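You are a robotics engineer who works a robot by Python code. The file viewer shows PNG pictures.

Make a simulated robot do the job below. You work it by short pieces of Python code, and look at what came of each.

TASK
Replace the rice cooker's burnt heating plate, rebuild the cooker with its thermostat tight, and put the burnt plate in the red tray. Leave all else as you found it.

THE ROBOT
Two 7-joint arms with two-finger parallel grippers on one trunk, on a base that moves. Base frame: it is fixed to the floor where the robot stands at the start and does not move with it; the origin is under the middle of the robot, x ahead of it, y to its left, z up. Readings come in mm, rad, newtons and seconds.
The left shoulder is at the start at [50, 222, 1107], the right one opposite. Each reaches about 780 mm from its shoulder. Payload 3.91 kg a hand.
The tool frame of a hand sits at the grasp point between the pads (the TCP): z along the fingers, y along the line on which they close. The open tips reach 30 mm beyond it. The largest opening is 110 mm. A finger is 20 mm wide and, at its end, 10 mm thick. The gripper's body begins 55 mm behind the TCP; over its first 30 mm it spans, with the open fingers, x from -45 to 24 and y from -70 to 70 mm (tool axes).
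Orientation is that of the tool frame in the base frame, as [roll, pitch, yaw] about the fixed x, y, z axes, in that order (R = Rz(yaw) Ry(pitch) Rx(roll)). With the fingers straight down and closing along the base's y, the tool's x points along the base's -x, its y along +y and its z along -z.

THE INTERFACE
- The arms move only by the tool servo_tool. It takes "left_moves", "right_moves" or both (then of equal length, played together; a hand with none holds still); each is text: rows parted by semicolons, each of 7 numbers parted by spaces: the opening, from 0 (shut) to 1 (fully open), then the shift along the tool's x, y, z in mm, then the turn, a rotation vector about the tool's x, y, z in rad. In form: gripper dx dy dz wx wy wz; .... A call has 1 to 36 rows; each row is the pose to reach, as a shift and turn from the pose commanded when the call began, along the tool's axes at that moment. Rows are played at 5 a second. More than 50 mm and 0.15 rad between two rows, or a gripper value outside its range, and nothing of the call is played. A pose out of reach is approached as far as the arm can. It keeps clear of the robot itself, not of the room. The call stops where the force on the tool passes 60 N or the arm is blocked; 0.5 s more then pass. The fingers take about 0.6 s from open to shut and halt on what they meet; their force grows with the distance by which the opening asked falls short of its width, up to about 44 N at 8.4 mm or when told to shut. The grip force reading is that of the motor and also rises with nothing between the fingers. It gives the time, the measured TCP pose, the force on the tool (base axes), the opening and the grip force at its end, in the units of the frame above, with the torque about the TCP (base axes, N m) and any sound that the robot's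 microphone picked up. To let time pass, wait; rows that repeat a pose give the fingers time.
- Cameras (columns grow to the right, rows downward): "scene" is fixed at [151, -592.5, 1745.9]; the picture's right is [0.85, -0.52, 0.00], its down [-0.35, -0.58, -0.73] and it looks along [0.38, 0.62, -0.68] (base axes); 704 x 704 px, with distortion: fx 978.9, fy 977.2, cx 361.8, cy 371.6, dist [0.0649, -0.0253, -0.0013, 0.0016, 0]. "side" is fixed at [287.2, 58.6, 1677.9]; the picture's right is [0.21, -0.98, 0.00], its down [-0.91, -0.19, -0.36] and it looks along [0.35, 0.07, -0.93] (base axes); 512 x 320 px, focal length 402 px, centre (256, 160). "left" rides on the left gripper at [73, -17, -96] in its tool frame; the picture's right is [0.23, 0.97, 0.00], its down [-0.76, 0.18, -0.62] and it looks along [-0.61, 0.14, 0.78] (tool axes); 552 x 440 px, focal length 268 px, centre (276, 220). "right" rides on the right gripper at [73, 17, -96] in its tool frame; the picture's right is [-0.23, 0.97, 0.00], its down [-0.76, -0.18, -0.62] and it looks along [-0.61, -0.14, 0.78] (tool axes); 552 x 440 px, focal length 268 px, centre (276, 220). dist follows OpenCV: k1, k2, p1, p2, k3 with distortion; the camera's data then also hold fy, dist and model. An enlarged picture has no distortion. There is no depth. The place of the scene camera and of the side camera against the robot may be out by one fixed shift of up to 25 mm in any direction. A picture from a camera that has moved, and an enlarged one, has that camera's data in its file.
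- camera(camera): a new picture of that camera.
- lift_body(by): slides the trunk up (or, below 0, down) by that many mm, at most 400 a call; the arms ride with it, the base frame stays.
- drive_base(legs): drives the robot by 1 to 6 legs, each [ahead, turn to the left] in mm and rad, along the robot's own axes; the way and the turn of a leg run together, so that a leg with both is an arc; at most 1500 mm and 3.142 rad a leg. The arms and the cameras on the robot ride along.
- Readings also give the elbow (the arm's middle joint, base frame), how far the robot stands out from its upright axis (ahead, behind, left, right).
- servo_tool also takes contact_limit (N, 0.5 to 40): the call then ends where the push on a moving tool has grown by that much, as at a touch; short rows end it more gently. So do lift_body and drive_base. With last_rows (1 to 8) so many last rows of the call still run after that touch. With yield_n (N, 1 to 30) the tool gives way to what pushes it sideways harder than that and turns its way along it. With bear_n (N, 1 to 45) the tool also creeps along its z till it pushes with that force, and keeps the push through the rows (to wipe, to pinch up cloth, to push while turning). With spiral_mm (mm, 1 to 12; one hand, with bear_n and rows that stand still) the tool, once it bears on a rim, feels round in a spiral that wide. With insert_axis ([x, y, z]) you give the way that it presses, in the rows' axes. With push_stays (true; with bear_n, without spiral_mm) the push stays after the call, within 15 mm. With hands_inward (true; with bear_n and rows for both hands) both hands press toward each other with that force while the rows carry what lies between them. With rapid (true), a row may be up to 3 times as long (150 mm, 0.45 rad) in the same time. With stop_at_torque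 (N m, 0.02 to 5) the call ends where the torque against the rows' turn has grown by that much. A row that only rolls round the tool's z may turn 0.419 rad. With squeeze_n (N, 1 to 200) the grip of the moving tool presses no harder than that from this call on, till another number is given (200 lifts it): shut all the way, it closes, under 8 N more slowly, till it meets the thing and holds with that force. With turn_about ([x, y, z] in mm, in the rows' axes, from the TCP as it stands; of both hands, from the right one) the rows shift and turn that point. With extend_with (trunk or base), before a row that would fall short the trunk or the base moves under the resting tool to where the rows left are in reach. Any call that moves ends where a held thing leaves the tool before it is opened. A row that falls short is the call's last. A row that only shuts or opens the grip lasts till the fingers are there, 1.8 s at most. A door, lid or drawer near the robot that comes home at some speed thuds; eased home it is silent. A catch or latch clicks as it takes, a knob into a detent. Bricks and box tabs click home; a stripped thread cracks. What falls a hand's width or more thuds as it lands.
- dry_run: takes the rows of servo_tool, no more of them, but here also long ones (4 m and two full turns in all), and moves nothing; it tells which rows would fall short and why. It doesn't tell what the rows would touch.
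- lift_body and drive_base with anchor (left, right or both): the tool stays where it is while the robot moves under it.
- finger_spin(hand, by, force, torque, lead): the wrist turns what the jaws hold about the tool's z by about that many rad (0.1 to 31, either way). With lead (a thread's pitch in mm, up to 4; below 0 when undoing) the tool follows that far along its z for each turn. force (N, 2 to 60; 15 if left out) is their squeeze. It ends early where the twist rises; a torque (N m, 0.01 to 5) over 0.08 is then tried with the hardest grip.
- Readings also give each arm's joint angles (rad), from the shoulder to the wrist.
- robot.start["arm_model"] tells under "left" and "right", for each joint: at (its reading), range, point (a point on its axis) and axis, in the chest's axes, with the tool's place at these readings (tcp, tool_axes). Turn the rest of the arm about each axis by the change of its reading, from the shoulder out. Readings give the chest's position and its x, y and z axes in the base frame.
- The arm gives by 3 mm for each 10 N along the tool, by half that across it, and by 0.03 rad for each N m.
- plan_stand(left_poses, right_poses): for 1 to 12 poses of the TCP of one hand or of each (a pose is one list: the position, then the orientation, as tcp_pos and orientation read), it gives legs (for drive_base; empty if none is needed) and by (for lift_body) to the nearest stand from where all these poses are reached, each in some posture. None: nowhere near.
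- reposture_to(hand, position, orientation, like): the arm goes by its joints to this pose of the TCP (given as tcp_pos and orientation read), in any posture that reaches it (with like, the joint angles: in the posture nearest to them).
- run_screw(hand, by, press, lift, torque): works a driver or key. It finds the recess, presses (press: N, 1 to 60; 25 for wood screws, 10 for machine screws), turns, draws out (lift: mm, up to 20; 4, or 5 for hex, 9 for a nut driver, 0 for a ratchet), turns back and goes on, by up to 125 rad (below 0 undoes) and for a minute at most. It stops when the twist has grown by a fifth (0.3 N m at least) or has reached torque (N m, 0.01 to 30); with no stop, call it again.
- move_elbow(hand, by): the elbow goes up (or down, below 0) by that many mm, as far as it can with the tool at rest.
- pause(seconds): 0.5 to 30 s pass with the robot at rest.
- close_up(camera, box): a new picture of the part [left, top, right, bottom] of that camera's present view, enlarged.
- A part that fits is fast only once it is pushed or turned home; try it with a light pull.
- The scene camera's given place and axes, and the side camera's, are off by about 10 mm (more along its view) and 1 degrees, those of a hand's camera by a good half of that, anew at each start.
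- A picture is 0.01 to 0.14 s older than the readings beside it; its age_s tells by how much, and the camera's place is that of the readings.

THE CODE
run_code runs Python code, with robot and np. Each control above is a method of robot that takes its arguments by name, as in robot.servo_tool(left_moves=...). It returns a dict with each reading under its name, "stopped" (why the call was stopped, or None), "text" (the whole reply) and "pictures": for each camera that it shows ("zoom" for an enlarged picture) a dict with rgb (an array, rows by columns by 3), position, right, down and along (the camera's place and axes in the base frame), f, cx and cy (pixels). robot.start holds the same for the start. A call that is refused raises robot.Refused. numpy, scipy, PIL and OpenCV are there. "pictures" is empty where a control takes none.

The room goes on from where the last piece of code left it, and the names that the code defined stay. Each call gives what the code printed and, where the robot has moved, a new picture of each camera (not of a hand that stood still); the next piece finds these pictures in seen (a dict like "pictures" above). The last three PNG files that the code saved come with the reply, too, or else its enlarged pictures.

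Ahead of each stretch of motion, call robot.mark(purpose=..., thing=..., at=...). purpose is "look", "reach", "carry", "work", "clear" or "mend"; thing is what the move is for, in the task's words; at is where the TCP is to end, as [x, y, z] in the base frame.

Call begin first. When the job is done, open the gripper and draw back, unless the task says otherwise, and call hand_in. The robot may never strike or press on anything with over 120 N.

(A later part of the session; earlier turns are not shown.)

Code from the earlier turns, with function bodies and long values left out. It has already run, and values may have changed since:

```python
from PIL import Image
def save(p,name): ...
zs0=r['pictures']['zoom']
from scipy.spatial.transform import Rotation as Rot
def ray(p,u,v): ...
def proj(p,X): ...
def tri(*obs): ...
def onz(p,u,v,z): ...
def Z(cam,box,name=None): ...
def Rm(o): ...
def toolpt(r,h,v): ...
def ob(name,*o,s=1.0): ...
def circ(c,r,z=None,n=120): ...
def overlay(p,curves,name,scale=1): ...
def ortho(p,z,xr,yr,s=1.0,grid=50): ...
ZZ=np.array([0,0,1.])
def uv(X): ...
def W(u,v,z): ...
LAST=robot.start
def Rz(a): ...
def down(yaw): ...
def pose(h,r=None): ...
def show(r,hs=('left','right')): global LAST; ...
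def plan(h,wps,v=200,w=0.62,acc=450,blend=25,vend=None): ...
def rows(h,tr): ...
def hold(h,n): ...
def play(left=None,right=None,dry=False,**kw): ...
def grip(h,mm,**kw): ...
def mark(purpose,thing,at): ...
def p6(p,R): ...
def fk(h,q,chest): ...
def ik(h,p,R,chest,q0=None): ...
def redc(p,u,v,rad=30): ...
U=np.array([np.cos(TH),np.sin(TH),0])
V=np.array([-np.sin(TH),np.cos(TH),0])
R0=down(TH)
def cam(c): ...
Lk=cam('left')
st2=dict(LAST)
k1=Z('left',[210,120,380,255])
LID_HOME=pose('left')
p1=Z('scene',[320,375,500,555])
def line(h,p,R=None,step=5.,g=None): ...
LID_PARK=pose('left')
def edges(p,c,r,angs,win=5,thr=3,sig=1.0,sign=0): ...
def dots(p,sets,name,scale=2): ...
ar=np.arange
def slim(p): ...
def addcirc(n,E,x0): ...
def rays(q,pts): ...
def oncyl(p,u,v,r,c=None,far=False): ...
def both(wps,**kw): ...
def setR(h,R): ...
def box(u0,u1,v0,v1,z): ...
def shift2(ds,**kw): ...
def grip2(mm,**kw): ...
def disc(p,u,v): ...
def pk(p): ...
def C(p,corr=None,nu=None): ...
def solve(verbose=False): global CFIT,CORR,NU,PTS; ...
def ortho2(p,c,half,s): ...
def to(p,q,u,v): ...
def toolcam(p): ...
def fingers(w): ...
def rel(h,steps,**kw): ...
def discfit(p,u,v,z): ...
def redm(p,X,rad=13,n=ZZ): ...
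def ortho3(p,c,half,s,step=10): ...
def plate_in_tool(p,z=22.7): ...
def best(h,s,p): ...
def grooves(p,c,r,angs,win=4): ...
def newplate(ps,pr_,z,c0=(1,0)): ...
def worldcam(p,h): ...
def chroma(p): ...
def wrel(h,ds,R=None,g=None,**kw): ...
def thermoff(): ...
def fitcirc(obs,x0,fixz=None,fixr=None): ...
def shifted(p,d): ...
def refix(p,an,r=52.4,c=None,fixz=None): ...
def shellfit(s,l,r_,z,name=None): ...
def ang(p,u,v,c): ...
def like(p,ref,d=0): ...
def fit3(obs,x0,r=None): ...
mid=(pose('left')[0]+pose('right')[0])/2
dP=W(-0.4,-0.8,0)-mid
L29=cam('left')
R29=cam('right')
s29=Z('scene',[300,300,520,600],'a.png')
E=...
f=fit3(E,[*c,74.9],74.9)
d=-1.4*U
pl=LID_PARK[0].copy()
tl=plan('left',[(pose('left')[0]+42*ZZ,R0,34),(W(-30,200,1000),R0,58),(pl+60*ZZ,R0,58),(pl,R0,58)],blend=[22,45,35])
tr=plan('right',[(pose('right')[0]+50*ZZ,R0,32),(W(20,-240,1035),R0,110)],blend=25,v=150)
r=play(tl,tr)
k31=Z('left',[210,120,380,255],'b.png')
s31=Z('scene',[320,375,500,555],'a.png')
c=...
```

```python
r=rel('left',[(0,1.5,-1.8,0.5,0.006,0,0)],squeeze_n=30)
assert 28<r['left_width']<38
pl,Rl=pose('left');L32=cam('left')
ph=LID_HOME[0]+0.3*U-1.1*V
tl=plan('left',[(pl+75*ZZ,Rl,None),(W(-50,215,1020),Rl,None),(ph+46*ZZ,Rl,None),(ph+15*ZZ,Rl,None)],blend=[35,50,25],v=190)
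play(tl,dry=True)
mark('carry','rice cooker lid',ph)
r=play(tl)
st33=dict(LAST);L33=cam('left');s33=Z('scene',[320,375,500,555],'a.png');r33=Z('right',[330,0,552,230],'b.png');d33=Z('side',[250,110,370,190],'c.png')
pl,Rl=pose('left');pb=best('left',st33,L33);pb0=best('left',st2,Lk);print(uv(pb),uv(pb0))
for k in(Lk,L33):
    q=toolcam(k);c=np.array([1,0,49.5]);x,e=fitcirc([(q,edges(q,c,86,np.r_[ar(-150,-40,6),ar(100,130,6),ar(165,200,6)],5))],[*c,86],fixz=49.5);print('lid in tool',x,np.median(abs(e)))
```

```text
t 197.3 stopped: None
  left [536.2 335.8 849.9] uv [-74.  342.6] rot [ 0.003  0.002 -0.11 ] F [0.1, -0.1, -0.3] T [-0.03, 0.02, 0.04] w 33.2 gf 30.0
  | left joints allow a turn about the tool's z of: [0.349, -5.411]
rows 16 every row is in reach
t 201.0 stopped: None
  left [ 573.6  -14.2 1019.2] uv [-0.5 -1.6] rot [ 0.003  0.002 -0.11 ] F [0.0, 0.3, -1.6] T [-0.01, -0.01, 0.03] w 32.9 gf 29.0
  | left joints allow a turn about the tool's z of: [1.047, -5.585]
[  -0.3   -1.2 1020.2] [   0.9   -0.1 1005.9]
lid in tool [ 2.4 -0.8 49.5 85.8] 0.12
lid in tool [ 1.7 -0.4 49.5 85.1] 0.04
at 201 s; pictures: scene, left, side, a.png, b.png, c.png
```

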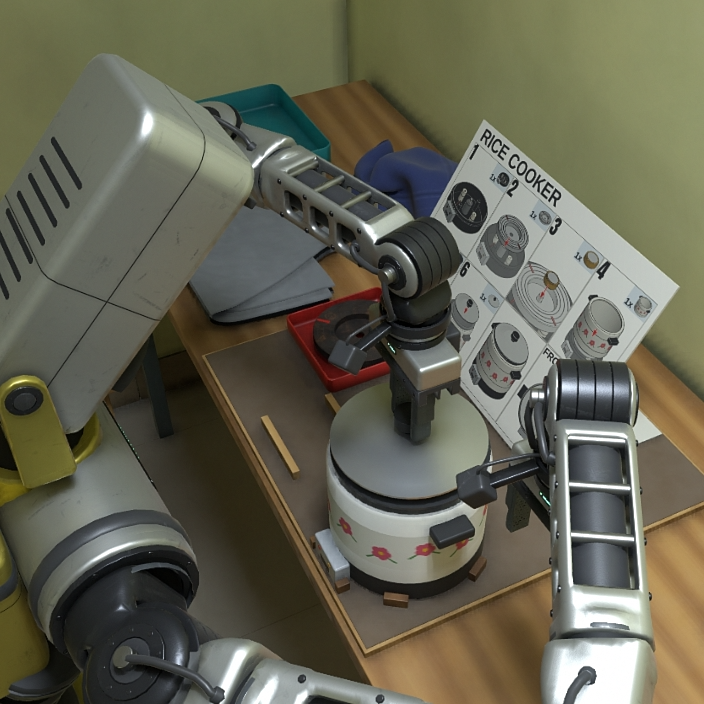

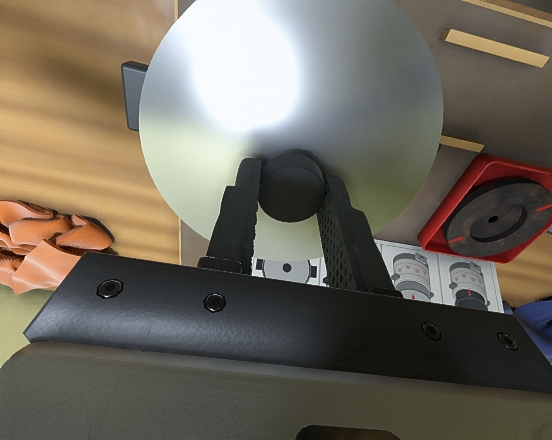

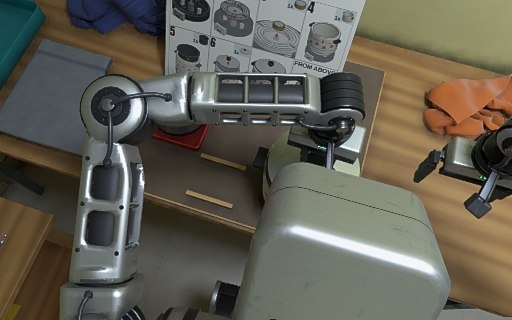

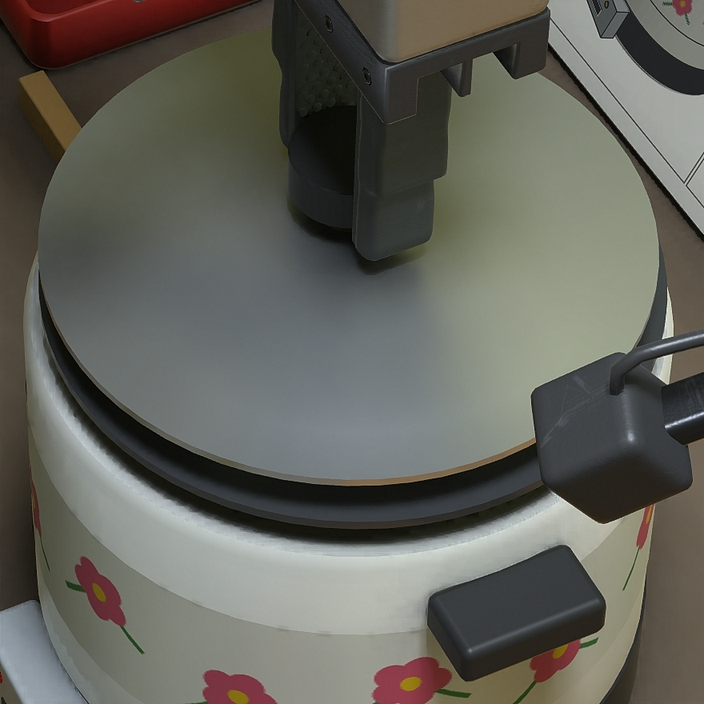

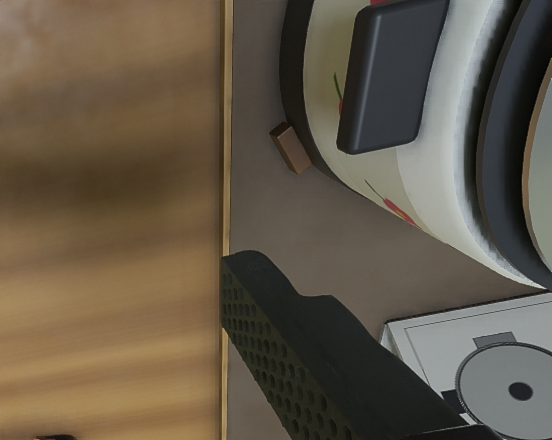

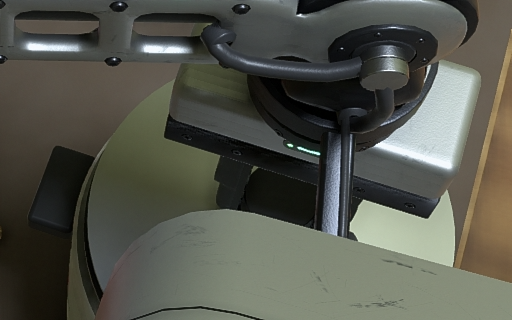

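```python
d=1.6*U-0.4*V
r=wrel('left',[d-k*ZZ for k in(2,5,8,11,14,17,19)],contact_limit=5)
s34=Z('scene',[280,340,560,640],'a.png');L34=cam('left');print(uv(best('left',LAST,L34)))
r34=Z('right',[400,0,552,160],'b.png')
```

```text
t 202.9 stopped: stopped in row 7 (left hand): the force on the tool changed by as much as was asked; the commanded pose now lies on the row's line, as far along as the tool got
  left [ 576.3  -15.3 1006.5] uv [ 2.3 -2.4] rot [ 0.003  0.004 -0.11 ] F [0.1, 0.0, 0.3] T [0.01, 0.0, -0.01] w 32.9 gf 29.3
  | left joints allow a turn about the tool's z of: [1.047, -5.411]
  | stopped in row 7 (left hand): the force on the tool changed by as much as was asked; the commanded pose now lies on the row's line, as far along as the tool got
[   2.6   -1.3 1006.9]
at 203 s; pictures: scene, left, side, a.png, b.png
```

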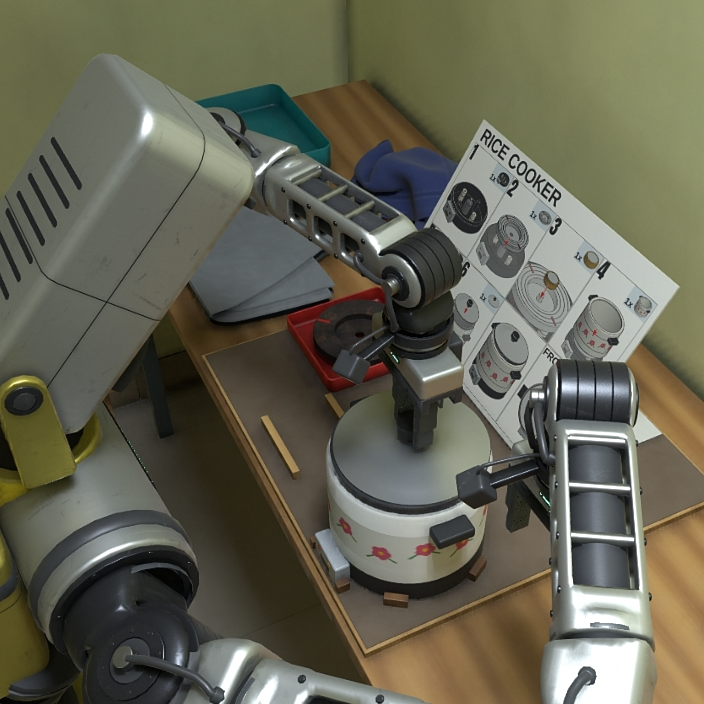

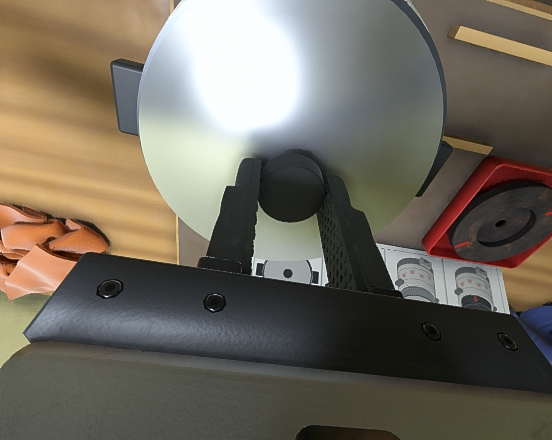

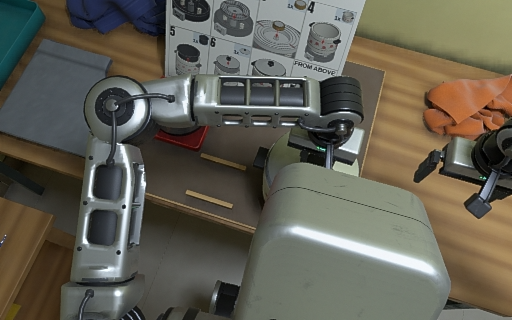

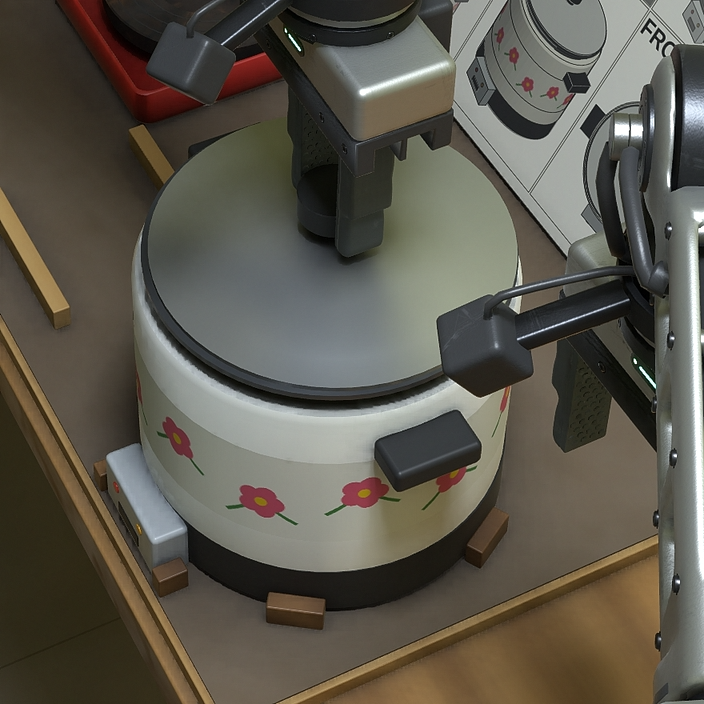

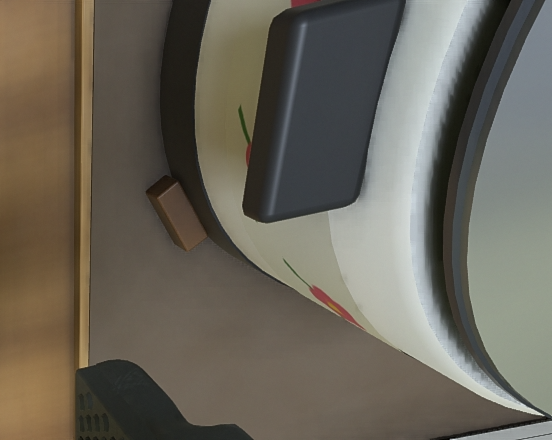

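```python
mark('clear','rice cooker lid',W(-60,200,1055))
r=grip('left',60)
tl=plan('left',[(pose('left')[0]+48*ZZ,None,75),(W(-60,200,1055),None,110)],blend=22,v=170)
r=play(tl)
sF=Z('scene',[280,340,560,640]);Image.fromarray(np.hstack([zs0['rgb'],sF['rgb']])).save('a.png')
tF=Z('scene',[280,270,435,410],'b.png')
c=W(0,-1,992)
for s in(zs0,sF): print('knob',uv(fitcirc([(s,edges(s,c,16.6,ar(-20,150,10),5,sign=1))],[*c,16.6],fixz=992)[0][:3]))
```

```text
t 203.5 stopped: None
  left [ 576.3  -15.3 1006.4] uv [ 2.3 -2.4] rot [ 0.003  0.004 -0.11 ] F [0.5, -1.3, -0.9] T [0.0, 0.02, 0.02] w 60.0 gf 0.1
  | left joints allow a turn about the tool's z of: [1.047, -5.411]
t 205.8 stopped: None
  left [ 535.9  193.5 1054.4] uv [-59.6 201.1] rot [-0.002  0.003 -0.112] F [0.3, 0.6, -0.1] T [-0.02, 0.03, -0.03] w 109.3 gf 0.1
  | left joints allow a turn about the tool's z of: [0.873, -5.411]
knob [ -0.4  -0.1 992. ]
knob [  1.5  -1.3 992. ]
at 206 s; pictures: scene, left, side, a.png, b.png
```

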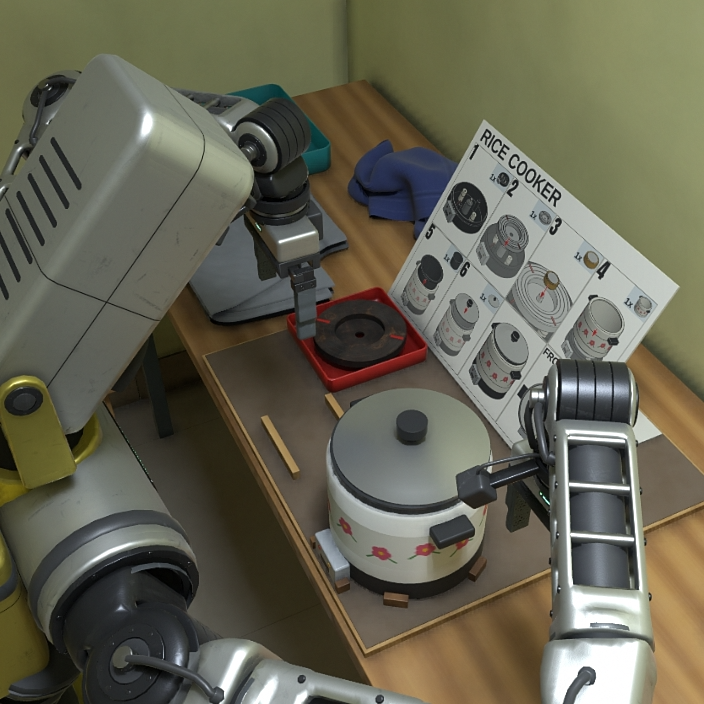

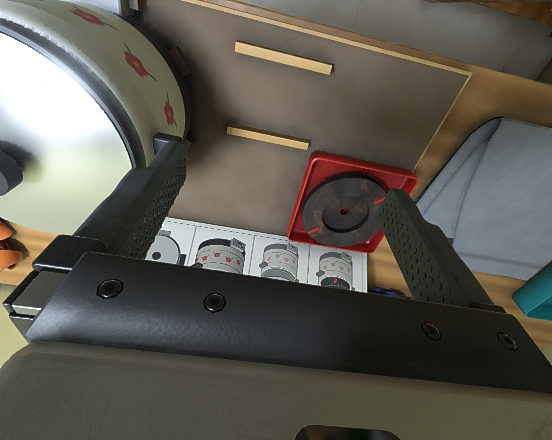

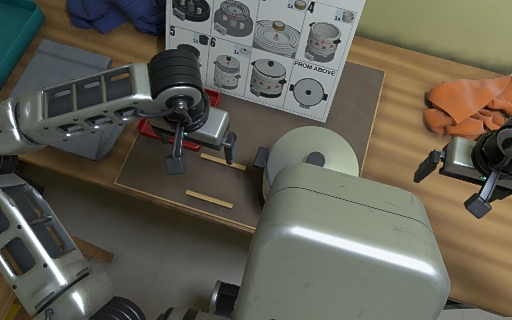

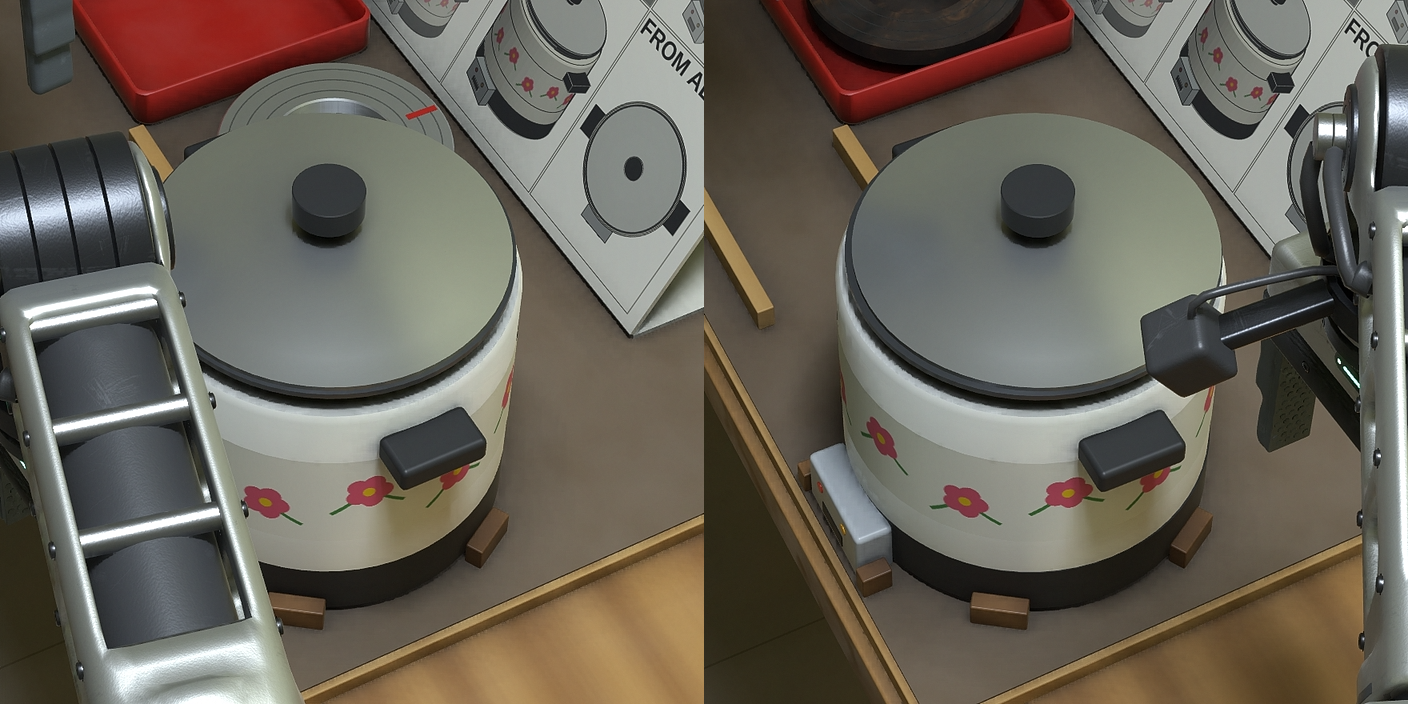

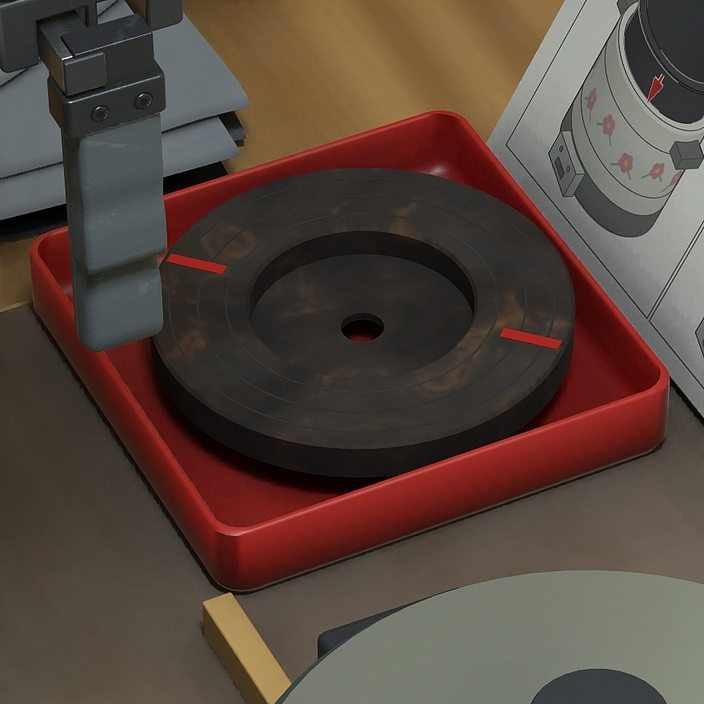

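Request:
hand_in()

```text
Handed in.
```

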